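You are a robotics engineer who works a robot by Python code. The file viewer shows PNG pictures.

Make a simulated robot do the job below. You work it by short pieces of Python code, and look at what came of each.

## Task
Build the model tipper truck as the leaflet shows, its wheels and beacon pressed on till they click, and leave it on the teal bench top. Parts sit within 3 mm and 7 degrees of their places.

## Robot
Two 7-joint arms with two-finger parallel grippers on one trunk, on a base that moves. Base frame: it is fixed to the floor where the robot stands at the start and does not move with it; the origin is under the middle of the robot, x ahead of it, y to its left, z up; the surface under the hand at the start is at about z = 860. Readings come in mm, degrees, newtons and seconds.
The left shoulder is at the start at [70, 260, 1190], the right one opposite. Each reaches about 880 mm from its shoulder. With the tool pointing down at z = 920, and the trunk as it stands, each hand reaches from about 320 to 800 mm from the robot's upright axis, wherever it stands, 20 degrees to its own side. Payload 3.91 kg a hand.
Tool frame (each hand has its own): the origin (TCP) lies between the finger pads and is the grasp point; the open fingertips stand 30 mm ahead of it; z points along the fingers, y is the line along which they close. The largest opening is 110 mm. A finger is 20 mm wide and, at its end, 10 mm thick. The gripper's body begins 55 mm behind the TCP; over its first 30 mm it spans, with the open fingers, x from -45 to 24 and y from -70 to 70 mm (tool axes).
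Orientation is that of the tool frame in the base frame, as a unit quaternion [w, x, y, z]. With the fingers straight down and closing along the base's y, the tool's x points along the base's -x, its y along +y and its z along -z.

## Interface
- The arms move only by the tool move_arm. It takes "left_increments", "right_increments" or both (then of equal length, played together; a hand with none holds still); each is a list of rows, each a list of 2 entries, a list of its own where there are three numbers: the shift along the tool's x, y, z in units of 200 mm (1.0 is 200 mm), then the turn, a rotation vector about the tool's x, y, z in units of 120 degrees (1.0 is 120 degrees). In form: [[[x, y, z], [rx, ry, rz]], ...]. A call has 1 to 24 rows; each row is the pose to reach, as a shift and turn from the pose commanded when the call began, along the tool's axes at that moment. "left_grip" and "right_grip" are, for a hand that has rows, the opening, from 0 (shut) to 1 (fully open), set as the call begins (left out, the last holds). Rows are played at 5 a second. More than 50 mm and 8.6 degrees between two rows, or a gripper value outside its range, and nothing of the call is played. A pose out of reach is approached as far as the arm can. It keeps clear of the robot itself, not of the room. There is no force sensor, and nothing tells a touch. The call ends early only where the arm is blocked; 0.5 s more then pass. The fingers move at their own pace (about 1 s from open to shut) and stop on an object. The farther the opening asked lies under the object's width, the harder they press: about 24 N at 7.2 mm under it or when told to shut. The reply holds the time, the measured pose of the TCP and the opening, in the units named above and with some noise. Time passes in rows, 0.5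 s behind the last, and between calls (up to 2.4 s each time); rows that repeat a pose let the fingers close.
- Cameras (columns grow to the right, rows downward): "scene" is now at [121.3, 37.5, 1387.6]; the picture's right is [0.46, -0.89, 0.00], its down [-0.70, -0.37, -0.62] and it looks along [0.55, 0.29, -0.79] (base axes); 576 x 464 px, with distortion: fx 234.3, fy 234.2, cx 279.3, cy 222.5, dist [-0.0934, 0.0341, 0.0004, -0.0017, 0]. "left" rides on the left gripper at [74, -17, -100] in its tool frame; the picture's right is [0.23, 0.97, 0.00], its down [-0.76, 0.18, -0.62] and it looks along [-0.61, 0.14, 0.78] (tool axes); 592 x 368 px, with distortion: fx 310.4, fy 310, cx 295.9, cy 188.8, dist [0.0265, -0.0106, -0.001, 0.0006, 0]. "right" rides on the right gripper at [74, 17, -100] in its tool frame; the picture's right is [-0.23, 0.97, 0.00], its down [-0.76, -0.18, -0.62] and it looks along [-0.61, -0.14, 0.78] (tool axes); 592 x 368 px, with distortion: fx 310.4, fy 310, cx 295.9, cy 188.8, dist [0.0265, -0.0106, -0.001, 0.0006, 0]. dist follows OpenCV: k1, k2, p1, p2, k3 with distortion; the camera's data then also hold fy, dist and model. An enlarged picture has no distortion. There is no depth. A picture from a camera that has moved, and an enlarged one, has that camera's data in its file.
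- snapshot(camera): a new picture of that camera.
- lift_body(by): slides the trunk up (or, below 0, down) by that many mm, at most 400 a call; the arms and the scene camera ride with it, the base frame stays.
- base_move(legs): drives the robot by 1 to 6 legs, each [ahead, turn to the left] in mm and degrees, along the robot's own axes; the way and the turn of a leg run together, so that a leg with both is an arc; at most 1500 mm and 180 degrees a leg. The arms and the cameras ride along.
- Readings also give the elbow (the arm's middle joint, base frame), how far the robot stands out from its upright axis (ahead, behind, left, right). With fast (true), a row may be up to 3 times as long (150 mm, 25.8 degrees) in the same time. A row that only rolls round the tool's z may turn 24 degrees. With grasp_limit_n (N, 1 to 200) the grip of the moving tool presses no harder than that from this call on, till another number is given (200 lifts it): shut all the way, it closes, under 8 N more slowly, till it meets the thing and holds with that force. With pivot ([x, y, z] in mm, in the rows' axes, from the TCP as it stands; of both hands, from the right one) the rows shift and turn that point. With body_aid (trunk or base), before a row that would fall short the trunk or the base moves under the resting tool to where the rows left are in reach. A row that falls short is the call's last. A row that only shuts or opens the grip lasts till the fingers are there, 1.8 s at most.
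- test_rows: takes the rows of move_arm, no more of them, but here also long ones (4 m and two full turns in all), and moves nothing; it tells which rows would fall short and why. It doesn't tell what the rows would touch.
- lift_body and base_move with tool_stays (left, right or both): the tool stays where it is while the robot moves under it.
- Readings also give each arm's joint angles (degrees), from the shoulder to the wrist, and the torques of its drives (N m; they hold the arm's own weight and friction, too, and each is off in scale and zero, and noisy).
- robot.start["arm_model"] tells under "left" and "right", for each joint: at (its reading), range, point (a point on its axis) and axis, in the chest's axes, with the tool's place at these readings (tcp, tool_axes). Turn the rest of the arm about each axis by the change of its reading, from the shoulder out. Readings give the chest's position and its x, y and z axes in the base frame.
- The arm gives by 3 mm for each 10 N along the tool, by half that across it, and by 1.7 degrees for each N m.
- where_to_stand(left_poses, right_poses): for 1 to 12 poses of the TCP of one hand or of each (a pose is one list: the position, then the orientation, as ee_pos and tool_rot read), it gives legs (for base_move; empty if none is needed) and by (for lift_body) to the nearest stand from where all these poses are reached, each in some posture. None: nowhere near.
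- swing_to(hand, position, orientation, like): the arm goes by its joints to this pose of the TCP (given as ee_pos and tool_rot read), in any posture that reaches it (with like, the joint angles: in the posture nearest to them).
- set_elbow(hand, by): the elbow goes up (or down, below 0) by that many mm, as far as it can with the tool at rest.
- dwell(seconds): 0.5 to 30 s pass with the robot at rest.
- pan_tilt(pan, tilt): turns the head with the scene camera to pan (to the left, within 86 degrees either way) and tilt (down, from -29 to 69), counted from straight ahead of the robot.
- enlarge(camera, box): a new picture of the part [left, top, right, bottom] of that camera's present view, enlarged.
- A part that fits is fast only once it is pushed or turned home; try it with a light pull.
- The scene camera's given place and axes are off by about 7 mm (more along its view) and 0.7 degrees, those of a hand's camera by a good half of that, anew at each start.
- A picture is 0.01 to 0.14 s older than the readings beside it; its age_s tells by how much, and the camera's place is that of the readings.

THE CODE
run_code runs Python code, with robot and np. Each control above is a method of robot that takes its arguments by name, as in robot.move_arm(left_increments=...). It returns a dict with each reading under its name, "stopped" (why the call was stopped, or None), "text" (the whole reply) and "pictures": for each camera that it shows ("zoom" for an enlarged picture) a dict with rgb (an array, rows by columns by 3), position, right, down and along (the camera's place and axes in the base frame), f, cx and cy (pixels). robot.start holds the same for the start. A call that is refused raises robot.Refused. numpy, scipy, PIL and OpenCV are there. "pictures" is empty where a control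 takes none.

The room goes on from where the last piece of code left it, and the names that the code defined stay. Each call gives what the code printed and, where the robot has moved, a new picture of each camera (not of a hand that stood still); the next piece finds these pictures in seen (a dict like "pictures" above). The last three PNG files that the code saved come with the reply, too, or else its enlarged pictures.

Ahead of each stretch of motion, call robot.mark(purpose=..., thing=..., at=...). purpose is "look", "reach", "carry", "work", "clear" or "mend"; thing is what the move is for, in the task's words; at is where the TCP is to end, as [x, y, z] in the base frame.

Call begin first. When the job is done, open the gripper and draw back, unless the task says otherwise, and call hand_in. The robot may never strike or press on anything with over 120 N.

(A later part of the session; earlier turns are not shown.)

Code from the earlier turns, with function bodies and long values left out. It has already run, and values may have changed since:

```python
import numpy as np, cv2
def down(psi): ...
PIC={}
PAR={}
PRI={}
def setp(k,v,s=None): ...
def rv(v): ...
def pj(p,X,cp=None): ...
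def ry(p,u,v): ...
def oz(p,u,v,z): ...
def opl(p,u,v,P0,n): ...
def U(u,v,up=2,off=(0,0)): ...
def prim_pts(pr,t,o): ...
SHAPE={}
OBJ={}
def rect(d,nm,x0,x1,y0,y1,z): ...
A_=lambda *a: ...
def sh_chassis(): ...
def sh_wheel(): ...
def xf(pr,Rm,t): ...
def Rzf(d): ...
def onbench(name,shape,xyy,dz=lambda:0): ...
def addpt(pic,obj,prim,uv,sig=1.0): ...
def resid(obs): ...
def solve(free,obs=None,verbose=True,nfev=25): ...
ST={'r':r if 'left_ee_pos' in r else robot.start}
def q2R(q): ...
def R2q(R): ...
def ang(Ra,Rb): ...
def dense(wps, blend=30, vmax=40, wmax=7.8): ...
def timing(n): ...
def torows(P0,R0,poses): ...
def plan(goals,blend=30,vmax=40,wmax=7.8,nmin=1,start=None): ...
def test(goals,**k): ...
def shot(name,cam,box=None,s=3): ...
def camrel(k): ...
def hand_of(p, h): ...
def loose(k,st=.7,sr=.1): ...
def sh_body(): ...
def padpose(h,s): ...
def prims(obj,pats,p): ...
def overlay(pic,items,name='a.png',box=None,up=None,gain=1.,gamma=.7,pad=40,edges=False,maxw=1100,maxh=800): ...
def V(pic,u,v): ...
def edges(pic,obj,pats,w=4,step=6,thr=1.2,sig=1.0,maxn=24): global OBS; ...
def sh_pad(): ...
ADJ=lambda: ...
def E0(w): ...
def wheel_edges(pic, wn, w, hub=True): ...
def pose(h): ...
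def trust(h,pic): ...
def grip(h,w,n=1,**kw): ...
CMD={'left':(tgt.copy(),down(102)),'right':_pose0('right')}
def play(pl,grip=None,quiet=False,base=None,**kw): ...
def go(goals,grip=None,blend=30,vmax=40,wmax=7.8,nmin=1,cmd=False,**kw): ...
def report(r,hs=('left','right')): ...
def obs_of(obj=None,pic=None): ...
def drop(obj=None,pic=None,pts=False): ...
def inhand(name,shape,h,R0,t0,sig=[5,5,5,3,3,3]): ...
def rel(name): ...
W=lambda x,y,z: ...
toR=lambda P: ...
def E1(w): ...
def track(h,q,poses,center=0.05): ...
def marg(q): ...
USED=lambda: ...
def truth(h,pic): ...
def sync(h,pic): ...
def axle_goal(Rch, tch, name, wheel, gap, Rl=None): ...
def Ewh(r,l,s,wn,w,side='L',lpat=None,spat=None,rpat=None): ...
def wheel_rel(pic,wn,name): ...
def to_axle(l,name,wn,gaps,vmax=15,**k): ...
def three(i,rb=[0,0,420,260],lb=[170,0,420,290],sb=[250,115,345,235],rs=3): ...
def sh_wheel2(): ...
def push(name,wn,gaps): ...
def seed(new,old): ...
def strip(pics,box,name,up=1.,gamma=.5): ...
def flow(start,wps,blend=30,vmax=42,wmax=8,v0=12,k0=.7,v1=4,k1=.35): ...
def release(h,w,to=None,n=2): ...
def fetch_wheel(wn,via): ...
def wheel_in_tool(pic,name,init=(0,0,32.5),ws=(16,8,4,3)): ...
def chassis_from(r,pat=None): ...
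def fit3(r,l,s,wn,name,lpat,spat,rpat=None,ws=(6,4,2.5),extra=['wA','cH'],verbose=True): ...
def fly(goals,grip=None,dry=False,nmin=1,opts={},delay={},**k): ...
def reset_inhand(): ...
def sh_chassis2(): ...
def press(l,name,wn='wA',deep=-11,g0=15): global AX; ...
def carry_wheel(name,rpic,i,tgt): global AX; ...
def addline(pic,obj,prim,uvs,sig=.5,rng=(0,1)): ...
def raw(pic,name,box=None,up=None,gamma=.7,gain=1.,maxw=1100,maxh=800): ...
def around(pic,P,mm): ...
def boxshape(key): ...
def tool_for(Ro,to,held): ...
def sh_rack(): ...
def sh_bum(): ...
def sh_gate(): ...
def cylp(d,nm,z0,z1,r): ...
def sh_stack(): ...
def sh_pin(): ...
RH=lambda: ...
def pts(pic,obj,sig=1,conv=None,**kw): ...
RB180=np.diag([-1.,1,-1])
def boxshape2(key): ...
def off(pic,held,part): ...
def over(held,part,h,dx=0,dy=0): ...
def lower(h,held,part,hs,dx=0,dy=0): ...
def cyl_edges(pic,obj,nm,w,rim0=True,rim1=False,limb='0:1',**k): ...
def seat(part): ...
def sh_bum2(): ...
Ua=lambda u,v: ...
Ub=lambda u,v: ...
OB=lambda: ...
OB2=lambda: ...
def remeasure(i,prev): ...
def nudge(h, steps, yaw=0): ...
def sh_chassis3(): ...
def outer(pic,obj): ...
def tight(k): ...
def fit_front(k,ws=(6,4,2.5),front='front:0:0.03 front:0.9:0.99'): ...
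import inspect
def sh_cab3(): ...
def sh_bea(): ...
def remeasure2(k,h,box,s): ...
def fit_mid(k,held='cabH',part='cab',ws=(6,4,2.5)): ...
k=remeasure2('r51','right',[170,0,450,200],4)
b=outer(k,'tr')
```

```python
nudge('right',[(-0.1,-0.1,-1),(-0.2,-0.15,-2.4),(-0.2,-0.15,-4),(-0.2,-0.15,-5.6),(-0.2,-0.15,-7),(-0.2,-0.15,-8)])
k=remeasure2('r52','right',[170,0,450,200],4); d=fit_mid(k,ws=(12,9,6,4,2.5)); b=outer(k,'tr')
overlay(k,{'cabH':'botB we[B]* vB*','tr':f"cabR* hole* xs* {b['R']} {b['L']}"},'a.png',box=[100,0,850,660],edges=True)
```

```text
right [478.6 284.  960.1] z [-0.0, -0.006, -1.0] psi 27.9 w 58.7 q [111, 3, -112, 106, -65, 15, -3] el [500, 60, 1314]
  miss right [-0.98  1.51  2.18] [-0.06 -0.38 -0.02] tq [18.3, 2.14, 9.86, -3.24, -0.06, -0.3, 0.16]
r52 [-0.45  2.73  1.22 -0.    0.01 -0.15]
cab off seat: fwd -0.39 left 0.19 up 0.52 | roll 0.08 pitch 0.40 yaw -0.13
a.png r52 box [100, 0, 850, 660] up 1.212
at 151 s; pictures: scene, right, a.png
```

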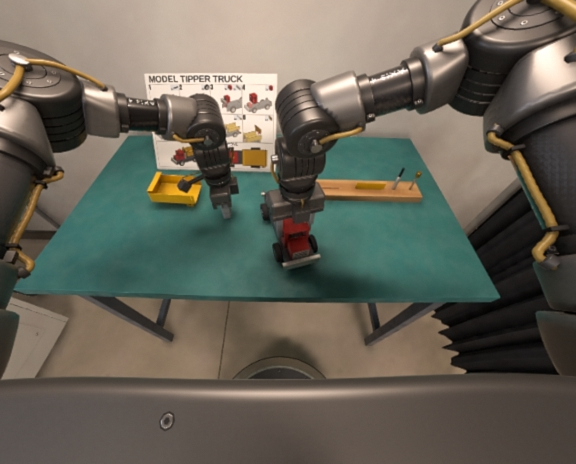

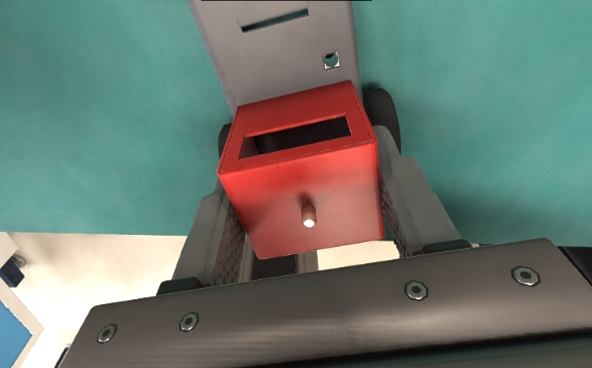

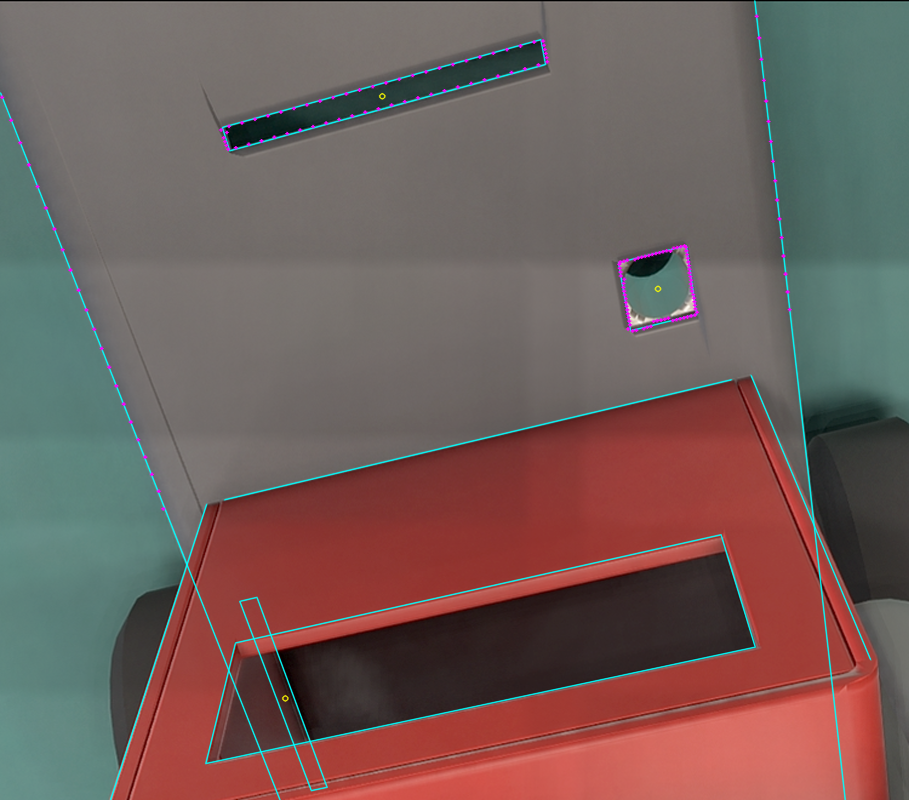

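```python
sync('right','r52')
P,Rm=CMD['right']
robot.mark(purpose='clear',thing='cab',at=[float(P[0]),float(P[1]),float(P[2]+60)])
release('right',80,to=(P+A_(0,0,0.3),Rm),n=1)
k='l52'; shot(k,'left',[240,100,350,210],6); loose(k,1,.1)
inhand('beaH','bea','left',RB180,[0,0,33.6],[3,.5,3,.3,1,.01])
PAR['bea'][2]=13.5
for w in (8,5,3):
    edges(k,'beaH','side0:0.35:0.65 seam:0.33:0.67',w); solve(['beaH'],obs_of('beaH',k),False)
solve(['beaH'],obs_of('beaH',k))
overlay(k,{'beaH':'*'},'a.png',pad=100,edges=True)
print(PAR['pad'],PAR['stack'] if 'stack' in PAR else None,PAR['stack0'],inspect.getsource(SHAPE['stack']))
```

```text
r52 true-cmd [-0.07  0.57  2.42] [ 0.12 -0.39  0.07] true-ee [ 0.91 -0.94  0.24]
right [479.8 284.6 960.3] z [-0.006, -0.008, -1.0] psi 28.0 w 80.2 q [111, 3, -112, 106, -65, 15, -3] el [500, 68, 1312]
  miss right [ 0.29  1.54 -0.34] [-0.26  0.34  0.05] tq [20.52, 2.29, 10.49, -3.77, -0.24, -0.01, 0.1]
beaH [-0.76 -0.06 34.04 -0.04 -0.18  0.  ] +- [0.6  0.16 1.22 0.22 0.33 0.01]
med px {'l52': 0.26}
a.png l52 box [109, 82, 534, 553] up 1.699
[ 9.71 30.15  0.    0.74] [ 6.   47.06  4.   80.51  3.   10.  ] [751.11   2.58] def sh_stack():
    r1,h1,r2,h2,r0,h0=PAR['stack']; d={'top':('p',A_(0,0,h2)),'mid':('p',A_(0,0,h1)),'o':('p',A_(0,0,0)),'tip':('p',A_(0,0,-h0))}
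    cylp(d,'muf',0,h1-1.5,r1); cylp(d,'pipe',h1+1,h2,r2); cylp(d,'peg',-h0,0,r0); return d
at 151 s; pictures: scene, right, a.png
```

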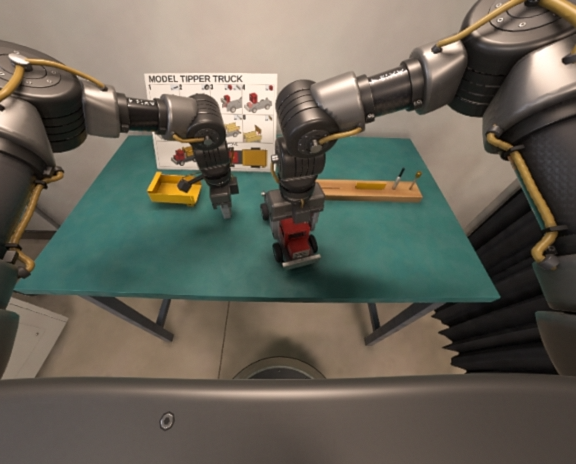

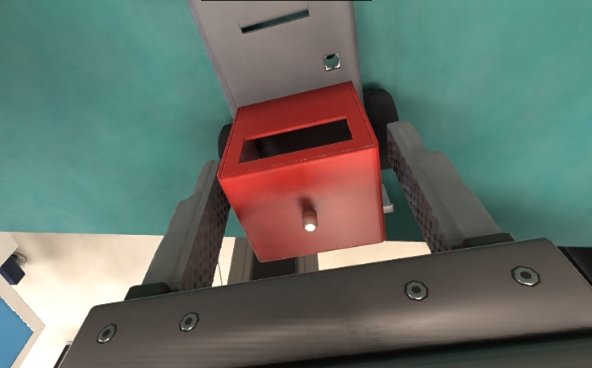

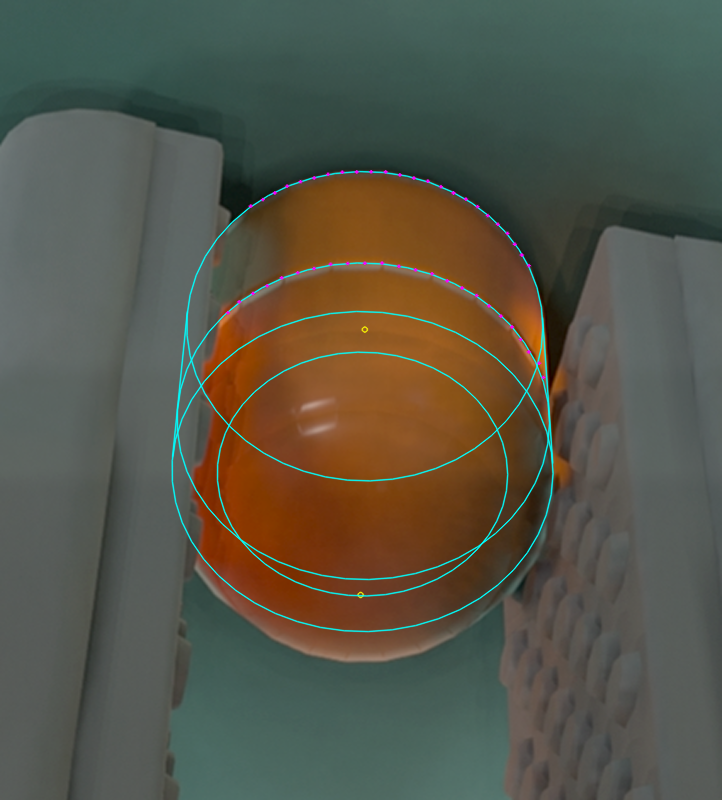

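```python
OBJ['cabS']=('cab',lambda p=None:seat('cab'))
_seat2=seat
def seat(part):
    R_,t_=OBJ['tr'][1]()
    if part=='bea':
        Rc,tc=_seat2('cab'); return Rzf(BEAYAW[0]),tc+A_(0,0,PAR['cab'][2])
    if part=='stack': return R_,R_@A_(PAR['ch_hole'][0],PAR['ch_hole'][1],0)+t_
    return _seat2(part)
Rt,Pt=hand_of(PIC['l52'],'left'); Rb,_=OBJ['beaH'][1](PIC['l52'])
BEAYAW=[np.degrees(np.arctan2(Rb[1,0],Rb[0,0]))]; print(BEAYAW)
hdT=PAR['tr'][2]; RsG=down(hdT-180)
PsG=A_(*PAR['stack0'],882.5+53+30)+RsG[:,0]*3.5
P,Rm=CMD['right']; PL,RL=CMD['left']
Pb,Rbb=over('beaH','bea',26); print(Pb,PsG)
robot.mark(purpose='carry',thing='beacon',at=[float(x) for x in over('beaH','bea',0)[0]])
fly({'right':[(P+A_(0,0,75),Rm),(PsG+A_(-40,40,60),RsG),(PsG+A_(0,0,42),RsG)],'left':[(PL+A_(0,0,110),RL),(Pb+A_(20,60,12),Rbb),(Pb,Rbb)]},delay={'left':3},blend=35)
k=remeasure2('l53','left',[170,0,420,220],4.5); shot('r53','right',[170,0,450,220],4); loose('r53',1,.1)
overlay('l53',{'beaH':'side*','cabS':'top? vB* vF* stud*'},'a.png',pad=100)
overlay('r53',{'stack0':'*','pin0':'*'},'b.png',pad=100)
```

```text
[np.float64(-67.13742060748785)]
[ 478.87  283.64 1027.21] [754.19   4.24 965.5 ]
16 rows: every row is in reach
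right [ 754.2    4.8 1003.4] z [0.003, -0.003, -1.0] psi 28.5 w 80.2 q [113, 21, -138, 56, -68, 39, -72] el [514, -61, 1303]
left [ 481.8  282.2 1028.9] z [-0.002, 0.004, -1.0] psi 112.8 w 16.9 q [117, -5, -105, 96, -70, 25, 112] el [381, 499, 1353]
  miss right [ 0.01  0.56 -4.1 ] [-0.19 -0.17  0.12] tq [24.79, -1.64, 8.58, -6.17, 0.02, -0.09, 0.15]
  miss left [ 2.93 -1.44  1.69] [ 0.08  0.02 -0.02] tq [19.56, 4.72, 6.56, -2.89, 0.12, 0.01, -0.07]
a.png l53 box [251, 47, 900, 878] up 0.963
b.png r53 box [390, 248, 1049, 749] up 1.597
at 155 s; pictures: scene, right, left, a.png, b.png
```

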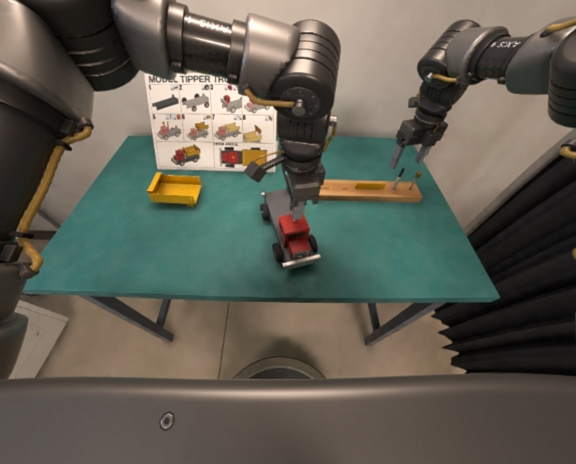

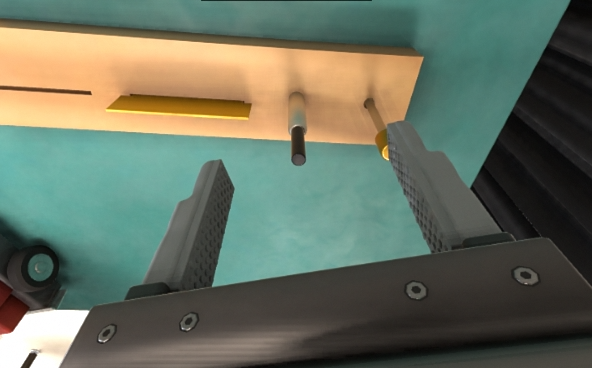

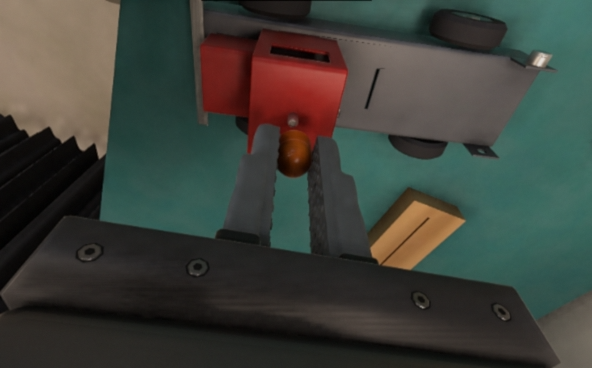

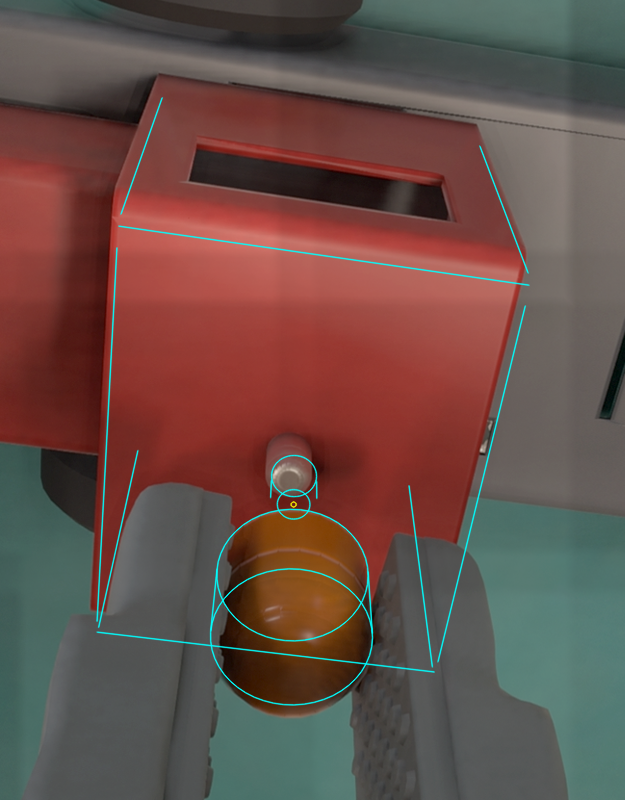

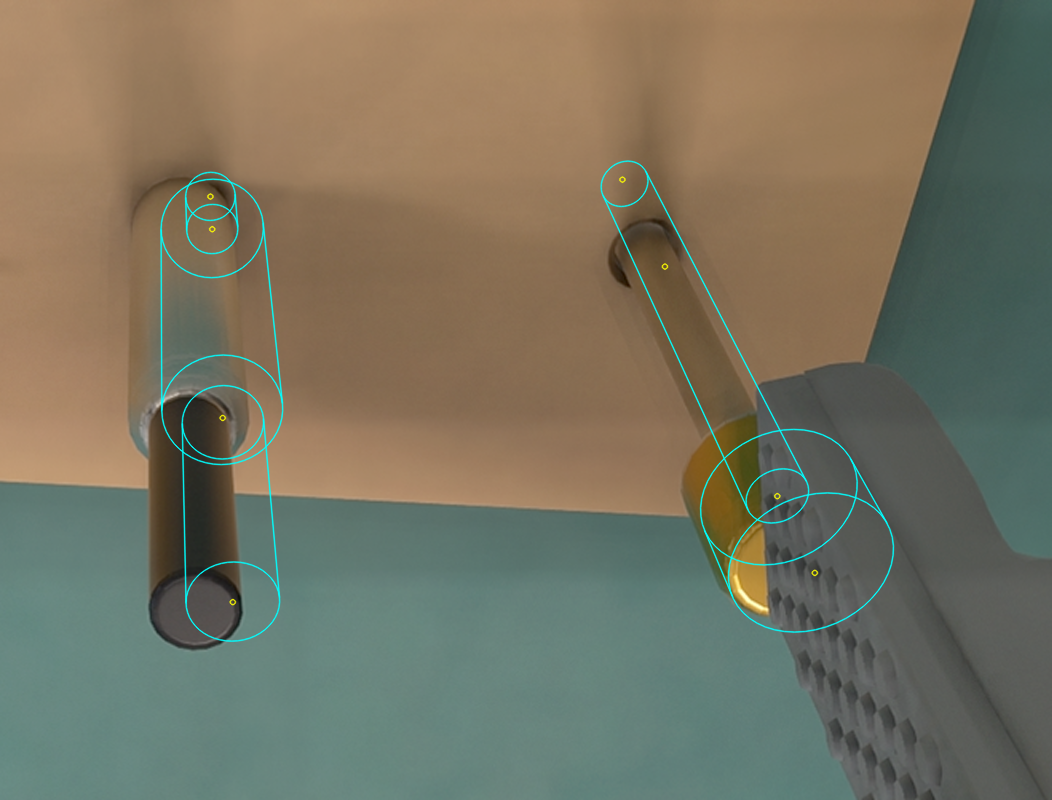

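```python
_shcab3=SHAPE['cab']
setp('cabsw',[32,34,54],[1,.5,.5])
def sh_cab4():
    d=_shcab3(); Wd=PAR['cab'][1]; w,z0,z1=PAR['cabsw']
    for e,m in [(1,'L'),(-1,'R')]:
        c={'Bb':A_(-w/2,e*Wd/2,z0),'Fb':A_(w/2,e*Wd/2,z0),'Ft':A_(w/2,e*Wd/2,z1),'Bt':A_(-w/2,e*Wd/2,z1)}
        for k,v in c.items(): d['s'+m+k]=('p',v)
        d['se'+m+'b']=('s',c['Bb'],c['Fb']); d['se'+m+'t']=('s',c['Bt'],c['Ft']); d['se'+m+'F']=('s',c['Fb'],c['Ft']); d['se'+m+'B']=('s',c['Bb'],c['Bt'])
    return d
SHAPE['cab']=sh_cab4
k='l53'; PRI['adj_'+k]=(np.zeros(6),A_(3,3,3,.15,.15,.3)); drop(pic=k)
pts(k,'cabS',1.2,stud=(290,477),bFR=(159,73),bBR=(477,124),tFL=(92,609),sRFb=(198,137),sRBb=(444,175),sRBt=(457,221),sRFt=(183,182))
solve(['adj_'+k,'cabsw'],obs_of(pic=k))
for w in (3,2):
    edges(k,'cabS','seRt seRb topF:0.4:0.95 topB:0.05:0.6 vFR:0:0.9 vBR:0:0.9 stud[+-]',w); solve(['adj_'+k,'cabsw'],obs_of(pic=k),False)
solve(['adj_'+k,'cabsw'],obs_of(pic=k))
off(k,'beaH','bea')
overlay(k,{'beaH':'side*','cabS':'top? v?R botR stud* seR*'},'a.png',pad=60,edges=True,maxh=1000)
k='r53'; drop(pic=k); print({o['pic'] for o in obs_of('stack0')}, PRI['stack'], OBJ['stack0'][1]())
pts(k,'stack0',1.,top=(195,611))
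solve(['stack0'],obs_of('stack0',k))
overlay(k,{'stack0':'*'},'b.png',pad=60)
```

```text
adj_l53 [ 2.23 -0.13 -0.5   0.07 -0.05 -0.01] +- [0.38 0.37 0.47 0.11 0.11 0.09]
cabsw [33.99 33.55 54.25] +- [0.18 0.36 0.35]
med px {'l53': 0.54}
adj_l53 [ 1.48 -0.28 -0.59  0.04  0.26 -0.12] +- [0.22 0.32 0.16 0.09 0.07 0.04]
cabsw [33.87 32.23 53.79] +- [0.25 0.21 0.24]
med px {'l53': 0.24}
bea off seat: fwd 2.88 left 1.30 up 27.24 | roll 0.09 pitch 0.10 yaw 0.31
a.png l53 box [284, 62, 857, 838] up 1.289
{'s30', 'r4'} (array([ 6., 55.,  4., 88.,  3., 10.]), array([2. , 9. , 2. , 9. , 0.5, 3. ])) (array([[ 1., -0.,  0.],
       [ 0.,  1.,  0.],
       [ 0.,  0.,  1.]]), array([751.11,   2.58, 882.18]))
stack0 [749.37   5.41] +- [0.16 0.14]
med px {'r53': 0.0}
b.png r53 box [410, 300, 606, 714] up 1.932
at 155 s; pictures: a.png, b.png
```

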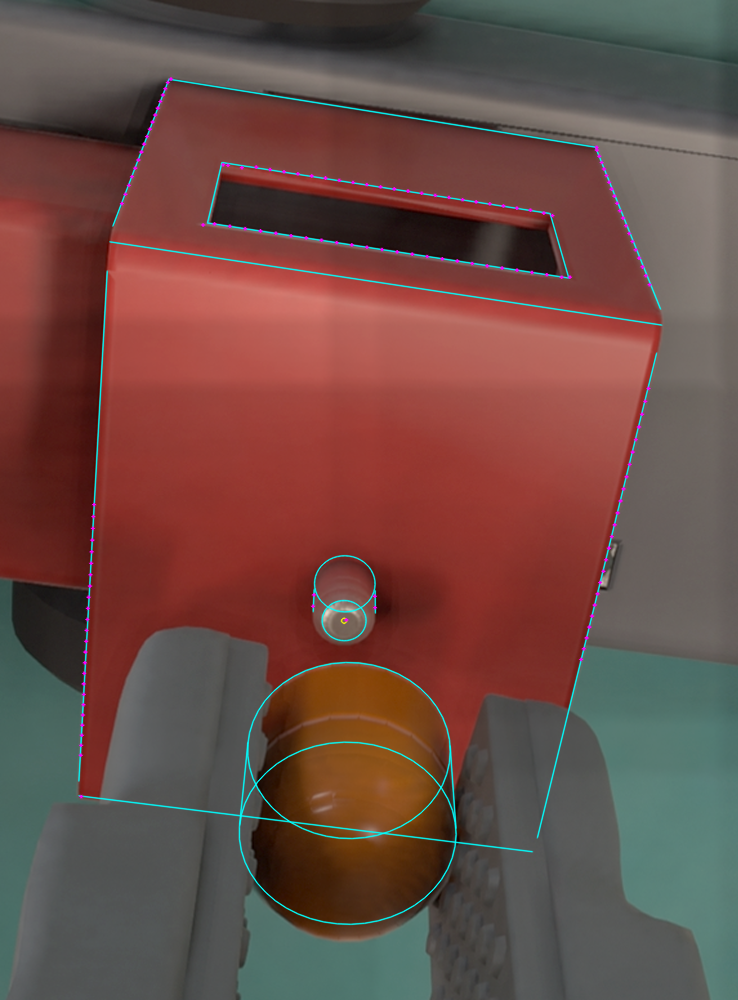

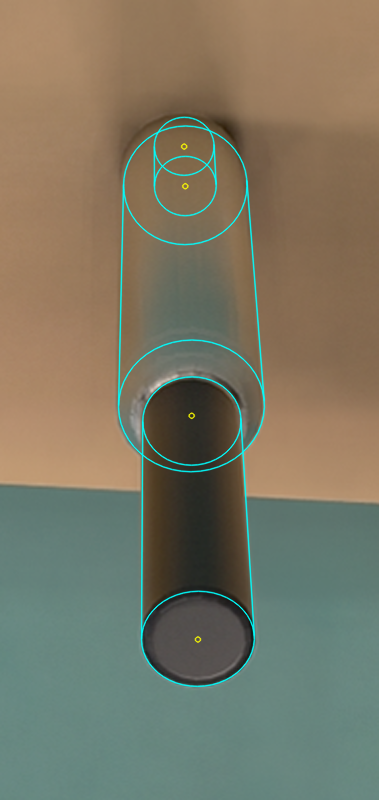

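```python
sync('left','l53'); sync('right','r53')
PsG=A_(*PAR['stack0'],882.2+53+30)+RsG[:,0]*3.5
hs=[25,22,19,16.5,14.5,13,12,11.2,10.6]
fr,_=flow(CMD['right'],[(PsG+A_(0,0,25),RsG),(PsG,RsG)],vmax=9,v0=4,v1=2)
pl={'left':[over('beaH','bea',z) for z in hs],'right':[fr((i+1)/len(hs)) for i in range(len(hs))]}
play(pl,{'right':32},base={h:CMD[h] for h in pl})
def fit_cabL(k,ws=(10,6,4,2.5)):
    PRI['adj_'+k]=(A_(0,0,0,0.04,0.2,-.1),A_(3,3,3,.08,.08,.2)); drop(pic=k)
    for w in ws:
        edges(k,'cabS','seRt seRF seRB topF:0.35:0.95 topB:0.05:0.45 vFR:0:0.9 vBR:0:0.9'+(' seRb botR:0:0.25 botR:0.8:1' if w<5 else ''),w); solve(['adj_'+k],obs_of(pic=k),False)
    print(k,PAR['adj_'+k]); return off(k,'beaH','bea')
k=remeasure2('l54','left',[170,0,420,220],4.5); d=fit_cabL(k)
overlay(k,{'beaH':'side*','cabS':'top? v?R botR stud* seR*'},'a.png',pad=60,edges=True,maxh=1000)
k=remeasure2('r54','right',[220,0,400,260],4.5); overlay(k,{'stack0':'*'},'b.png',pad=150)
```

```text
l53 true-cmd [ 2.29 -2.23  1.24] [ 0.12 -0.04  0.31] true-ee [-0.64 -0.79 -0.46]
r53 true-cmd [ 4.09  0.57 -2.56] [-0.14  0.12  0.04] true-ee [4.08 0.01 1.54]
left [ 478.3  284.5 1011.6] z [-0.002, 0.001, -1.0] psi 112.8 w 16.9 q [115, -5, -106, 97, -69, 22, 113] el [387, 503, 1342]
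right [749.6   6.4 965.8] z [0.0, -0.002, -1.0] psi 28.6 w 32.3 q [107, 24, -130, 57, -70, 31, -72] el [524, -72, 1270]
  miss left [-0.57  0.86 -0.21] [-0.08 -0.01 -0.02] tq [19.95, 3.69, 6.94, -2.37, 0.04, 0.05, -0.02]
  miss right [-2.85 -0.67  0.6 ] [-0.11 -0.03  0.23] tq [24.37, -1.41, 9.06, -5.84, -0.03, -0.08, 0.15]
l54 [-0.2  -0.04  0.07  0.11  0.33 -0.11]
bea off seat: fwd -0.61 left -0.87 up 9.68 | roll 0.21 pitch -0.04 yaw 0.36
a.png l54 box [280, 120, 886, 878] up 1.319
b.png r54 box [183, 325, 588, 1070] up 1.074
at 157 s; pictures: scene, right, left, a.png, b.png
```

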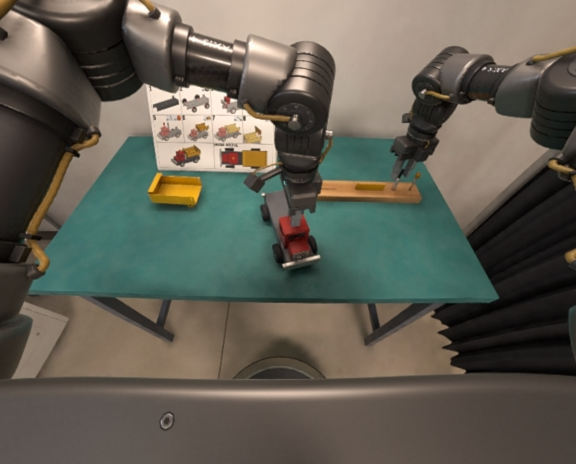

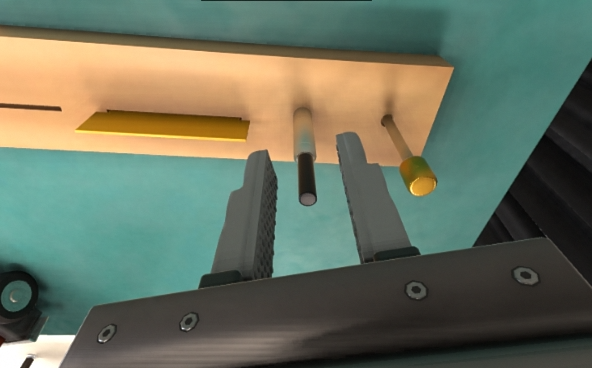

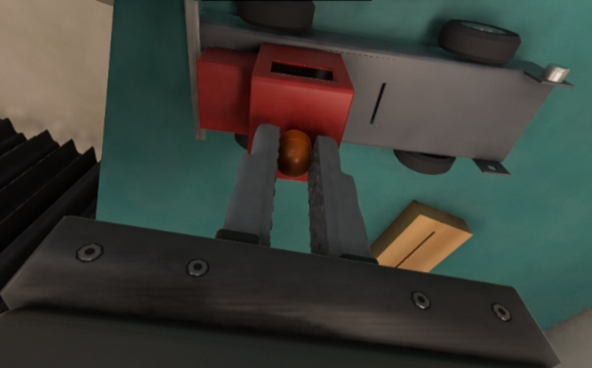

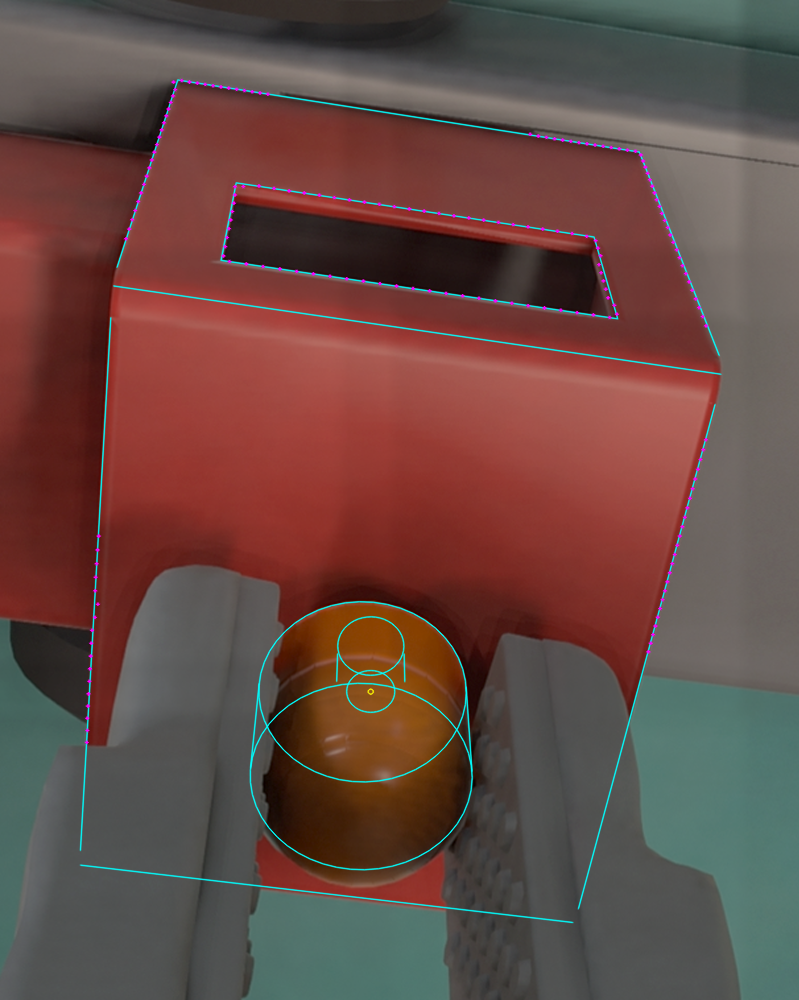

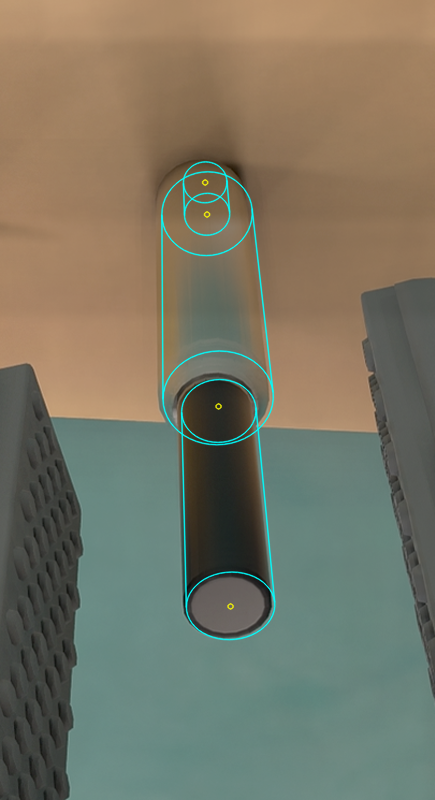

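```python
sync('left','l54')
offs=[(0.35,0.5,9.6),(0.1,0.1,9.2),(0,0,8.4),(0,0,7.6),(0,0,6.6),(0,0,5.6)]
pl={'left':[over('beaH','bea',z,-a*.6,-b*.6) for a,b,z in offs],'right':[CMD['right']]*len(offs)}
play(pl,{'right':0},base={h:CMD[h] for h in pl})
k=remeasure2('l55','left',[170,0,420,220],4.5); d=fit_cabL(k)
overlay(k,{'beaH':'side*','cabS':'top? v?R botR stud* seR*'},'a.png',pad=60,edges=True,maxh=1000)
k=remeasure2('r55','right',[250,80,360,230],6); raw(k,'b.png',gamma=.7,maxh=1000) if 'maxh' in raw.__code__.co_varnames else raw(k,'b.png',gamma=.7)
shot('s55','scene',[272,195,322,255],6); raw('s55','c.png',gamma=.6)
```

```text
l54 true-cmd [-1.17  0.19 -0.92] [ 0.05 -0.21  0.36] true-ee [-0.6  -0.67 -0.72]
left [ 479.1  284.7 1007.2] z [-0.009, 0.001, -1.0] psi 112.3 w 16.9 q [114, -5, -106, 96, -69, 22, 112] el [390, 498, 1336]
right [749.2   7.2 966. ] z [0.001, -0.004, -1.0] psi 28.6 w 6.8 q [107, 24, -130, 57, -70, 31, -72] el [524, -73, 1280]
  miss left [0.23 1.06 0.39] [-0.08  0.4  -0.53] tq [19.55, 3.39, 6.46, -2.43, 0.07, -0.06, 0.0]
  miss right [-3.25  0.13  0.8 ] [-0.22 -0.06  0.23] tq [23.91, -1.87, 9.41, -5.36, -0.17, 0.04, 0.08]
l55 [ 0.46  0.43 -0.26 -0.03  0.26 -0.19]
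bea off seat: fwd -0.27 left 0.15 up 6.25 | roll -0.31 pitch 0.08 yaw -0.12
a.png l55 box [271, 125, 881, 891] up 1.305
b.png r55 box [0, 0, 660, 902] up 1.109
c.png s55 box [0, 0, 586, 469] up 1.706
at 159 s; pictures: scene, right, left, a.png, b.png, c.png
```

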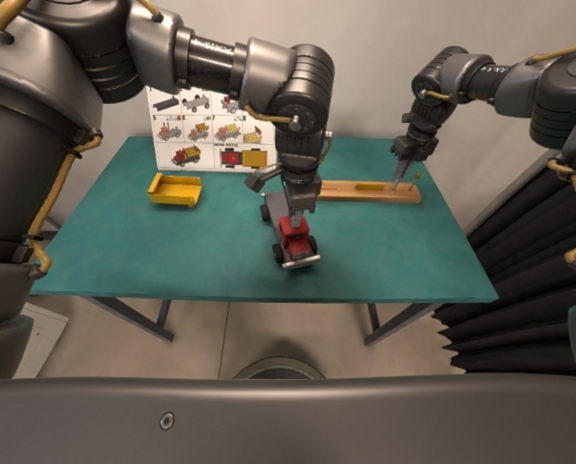

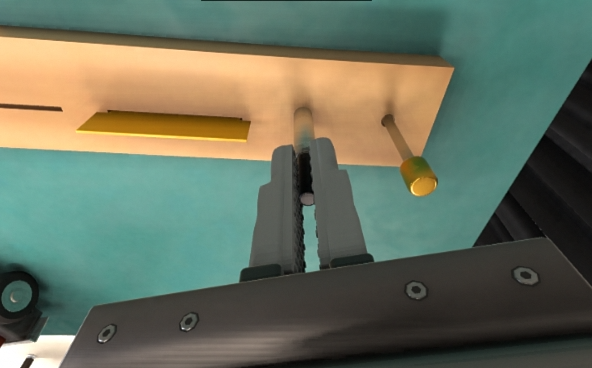

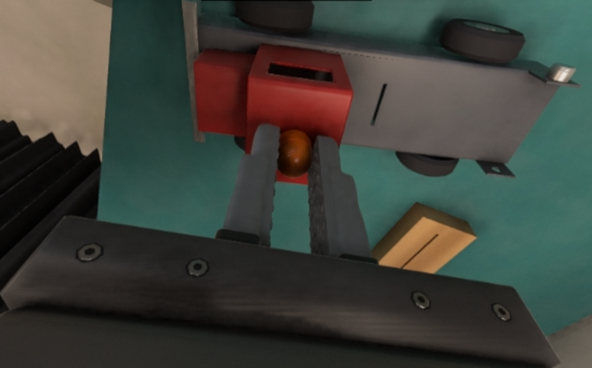

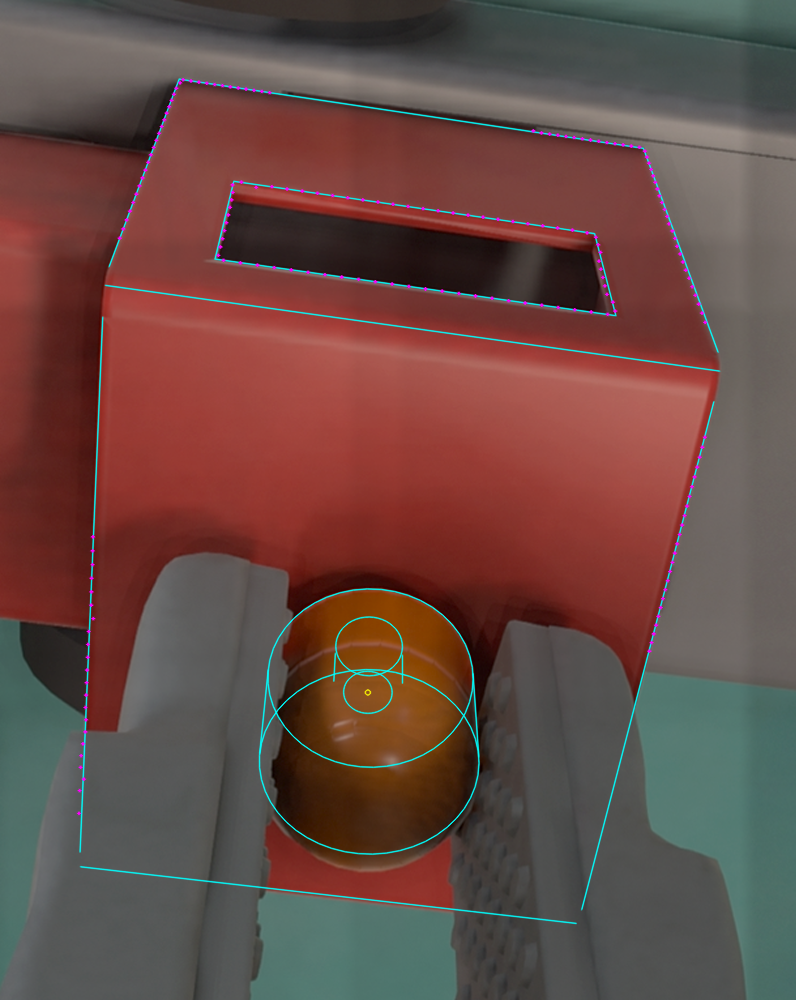

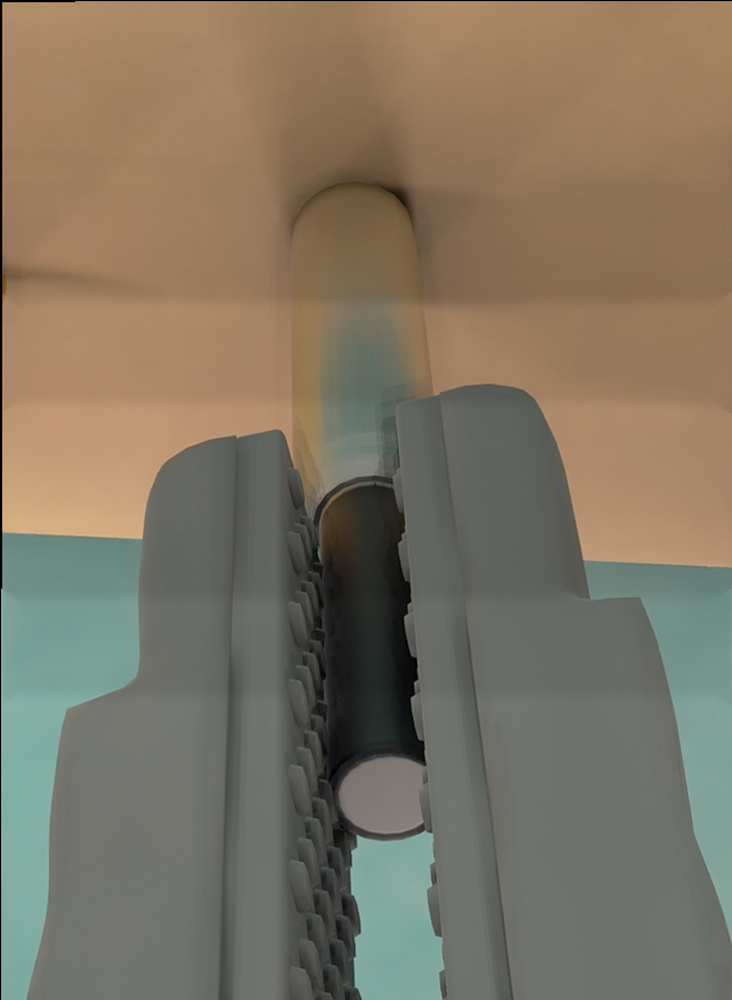

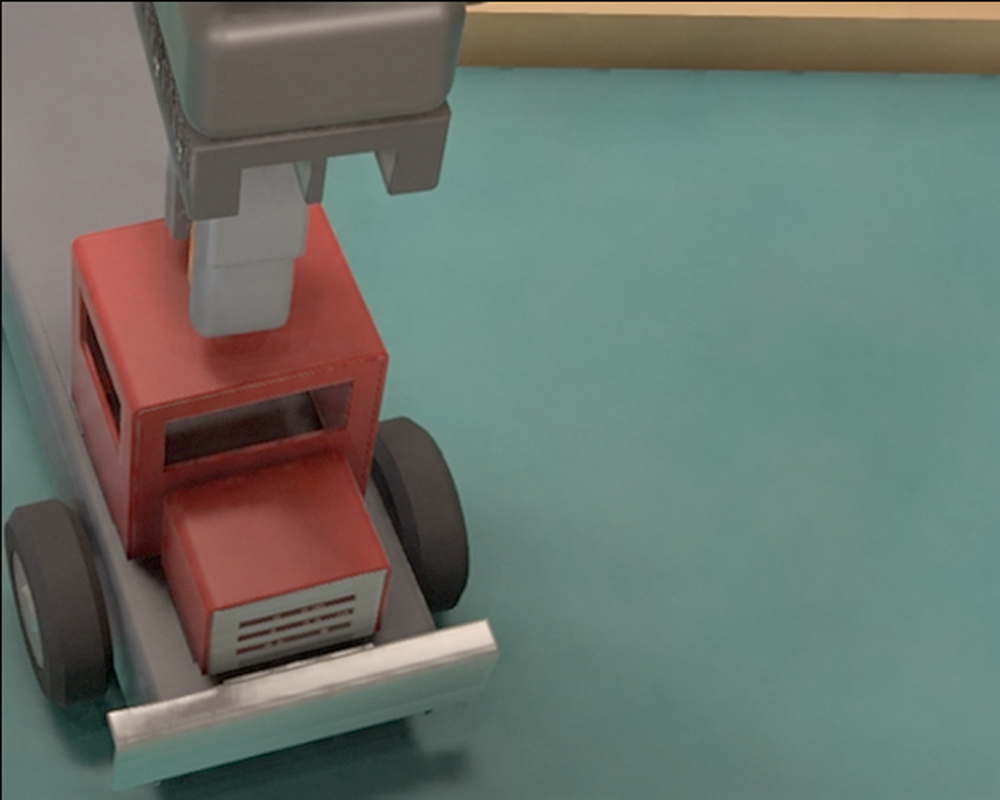

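```python
robot.mark(purpose='work',thing='beacon',at=[float(x) for x in over('beaH','bea',0)[0]])
tq0=np.array(ST['r']['left_joint torques'])
nudge('left',[(0.1,-0.05,-1.3),(0.15,-0.1,-2.8),(0.15,-0.1,-4.3),(0.15,-0.1,-5.8),(0.15,-0.1,-7.3),(0.15,-0.1,-8.8),(0.15,-0.1,-10.2)])
print(np.array(ST['r']['left_joint torques'])-tq0)
k=remeasure2('l56','left',[170,0,420,220],4.5)
PAR['adj_'+k][:]=PAR['adj_l55']; d=fit_cabL(k,ws=(14,10,6,4,2.5))
for w in (6,3):
    edges(k,'beaH','side0:0.37:0.63 seam:0.35:0.65',w); solve(['beaH'],obs_of('beaH',k),False)
print(PAR['beaH']); off(k,'beaH','bea')
overlay(k,{'beaH':'side0 seam','cabS':'top? v?R botR seR*'},'a.png',pad=60,edges=True,maxh=1000)
```

```text
left [ 478.1  285.7 1001.3] z [-0.006, 0.002, -1.0] psi 112.4 w 16.9 q [113, -5, -107, 97, -69, 21, 112] el [391, 500, 1334]
  miss left [-0.59  2.04  4.69] [-0.05  0.24 -0.43] tq [14.05, 1.52, 4.08, -1.52, 0.22, -0.14, -0.04]
[-5.5  -1.87 -2.38  0.91  0.15 -0.08 -0.04]
l56 [-0.45  0.51  0.43 -0.01  0.33 -0.2 ]
bea off seat: fwd -0.10 left -0.05 up 0.90 | roll -0.16 pitch 0.01 yaw -0.08
[-1.35  0.07 35.11 -0.05 -0.28  0.  ]
bea off seat: fwd 0.48 left 0.07 up -0.17 | roll -0.15 pitch -0.10 yaw -0.08
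a.png l56 box [267, 133, 891, 916] up 1.277
at 160 s; pictures: scene, left, a.png
```

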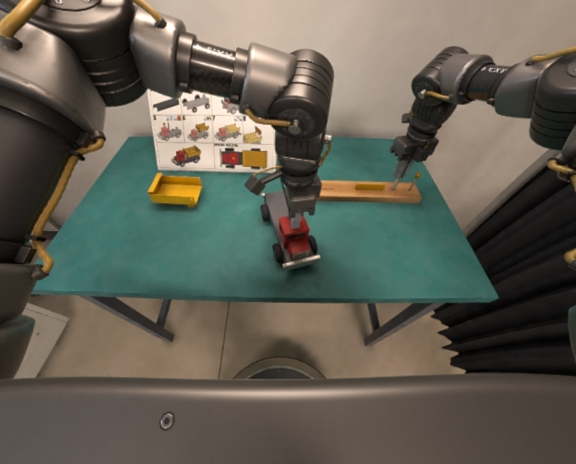

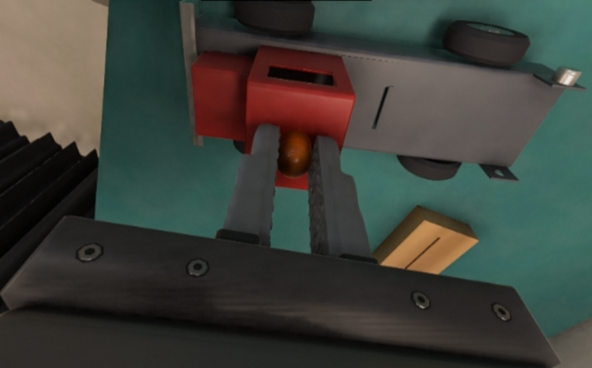

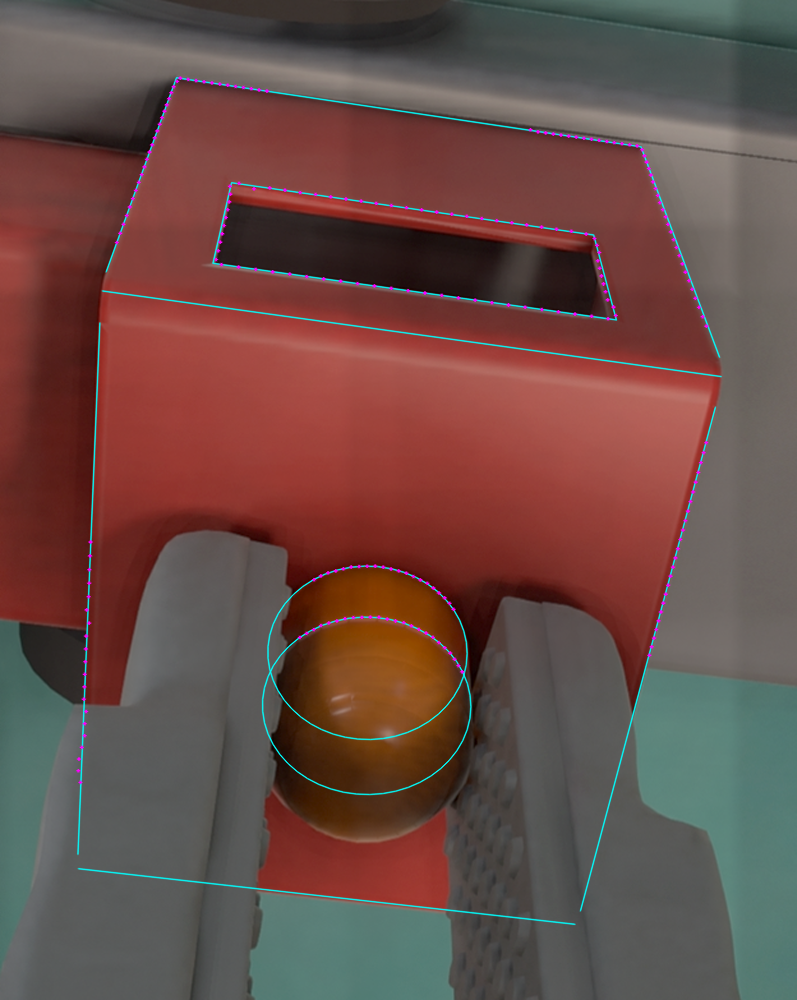

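```python
nudge('left',[(0,0,-1.4),(0,0,-2.8)])
print(np.array(ST['r']['left_joint torques'])-tq0)
k=remeasure2('l57','left',[170,0,420,220],4.5)
PAR['adj_'+k][:]=PAR['adj_l56']; d=fit_cabL(k,ws=(14,10,6,4,2.5))
for w in (6,3):
    edges(k,'beaH','side0:0.37:0.63 seam:0.35:0.65',w); solve(['beaH'],obs_of('beaH',k),False)
print(PAR['beaH']); off(k,'beaH','bea')
# beacon fixed on the stud axis: only its height is free
setp('beaZ',[0.],[3]); OBJ['beaS']=('bea',lambda p=None:(seat('bea')[0],seat('bea')[1]+A_(0,0,PAR['beaZ'][0])))
for kk in ['l55','l56','l57']:
    PAR['beaZ'][0]=6.25 if kk=='l55' else 0.5; drop('beaS')
    for w in (5,3):
        edges(kk,'beaS','side0:0.37:0.63 seam:0.35:0.65',w); solve(['beaZ'],obs_of('beaS',kk),False)
    print(kk,PAR['beaZ'])
overlay(k,{'beaS':'side0 seam','cabS':'top? v?R botR seR*'},'a.png',pad=60,edges=True,maxh=1000)
```

```text
left [ 479.2  284.9 1001.3] z [-0.006, -0.001, -1.0] psi 112.4 w 17.1 q [113, -5, -107, 97, -68, 21, 112] el [392, 502, 1329]
  miss left [0.51 1.24 7.49] [-0.21  0.21 -0.43] tq [12.68, 1.61, 3.35, -0.67, 0.36, -0.07, -0.05]
[-6.87 -1.78 -3.11  1.76  0.29 -0.01 -0.05]
l57 [-0.72  0.77 -0.01 -0.1   0.3  -0.26]
bea off seat: fwd 0.60 left 0.06 up -1.17 | roll -0.10 pitch -0.16 yaw 0.02
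[-1.34  0.09 34.32 -0.07 -0.1   0.  ]
bea off seat: fwd 0.59 left 0.09 up -0.38 | roll -0.08 pitch 0.02 yaw 0.02
l55 [5.75]
l56 [0.72]
l57 [0.73]
a.png l57 box [266, 133, 893, 920] up 1.271
at 161 s; pictures: scene, a.png
```

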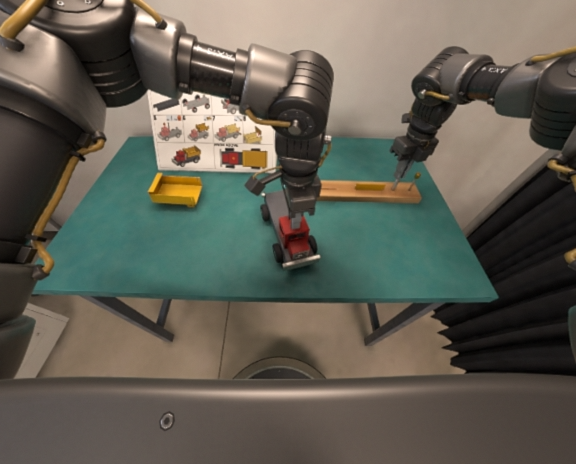

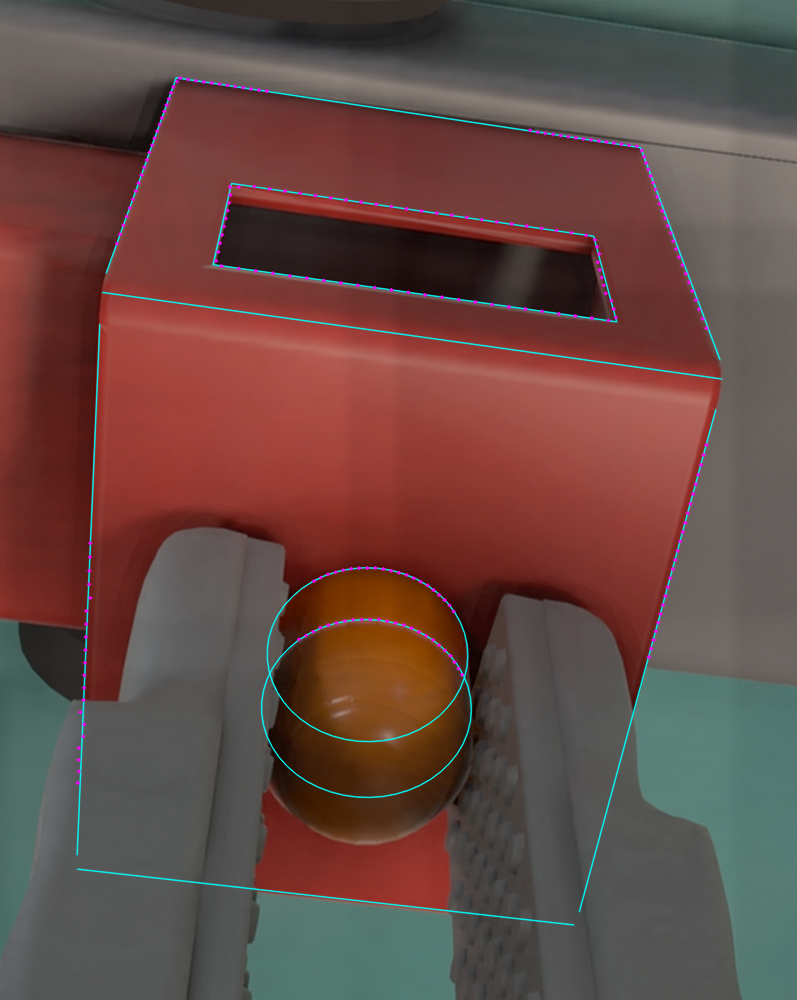

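```python
nudge('left',[(0,0,3),(0,0,6),(0,0,8),(0,0,9.5),(0,0,10.6)])
print(np.array(ST['r']['left_joint torques'])-tq0)
k=remeasure2('l58','left',[170,0,420,220],4.5)
PAR['adj_'+k][:]=PAR['adj_l57']; d=fit_cabL(k,ws=(14,10,6,4,2.5))
PAR['beaZ'][0]=0.7; drop('beaS')
for w in (8,5,3):
    edges(k,'beaS','side0:0.37:0.63 seam:0.35:0.65',w); solve(['beaZ'],obs_of('beaS',k),False)
print(k,PAR['beaZ'])
overlay(k,{'beaS':'side0 seam','cabS':'top? v?R botR seR*'},'a.png',pad=60,edges=True,maxh=1000)
shot('s58','scene',[272,195,322,255],6); raw('s58','c.png',gamma=.6)
```

```text
left [ 477.9  284.7 1005. ] z [-0.009, 0.001, -1.0] psi 112.3 w 17.0 q [115, -5, -107, 97, -68, 23, 112] el [388, 499, 1339]
  miss left [-0.79  1.04  0.59] [-0.08  0.4  -0.53] tq [20.56, 4.15, 6.95, -2.81, -0.1, 0.11, -0.06]
[ 1.01  0.76  0.49 -0.38 -0.17  0.17 -0.06]
l58 [-1.74 -2.11  3.72 -0.21  0.39 -0.05]
bea off seat: fwd 0.60 left 0.07 up -0.72 | roll -0.11 pitch -0.02 yaw -0.12
l58 [0.75]
a.png l58 box [266, 134, 893, 921] up 1.271
c.png s58 box [0, 0, 586, 469] up 1.706
at 163 s; pictures: scene, left, a.png, c.png
```

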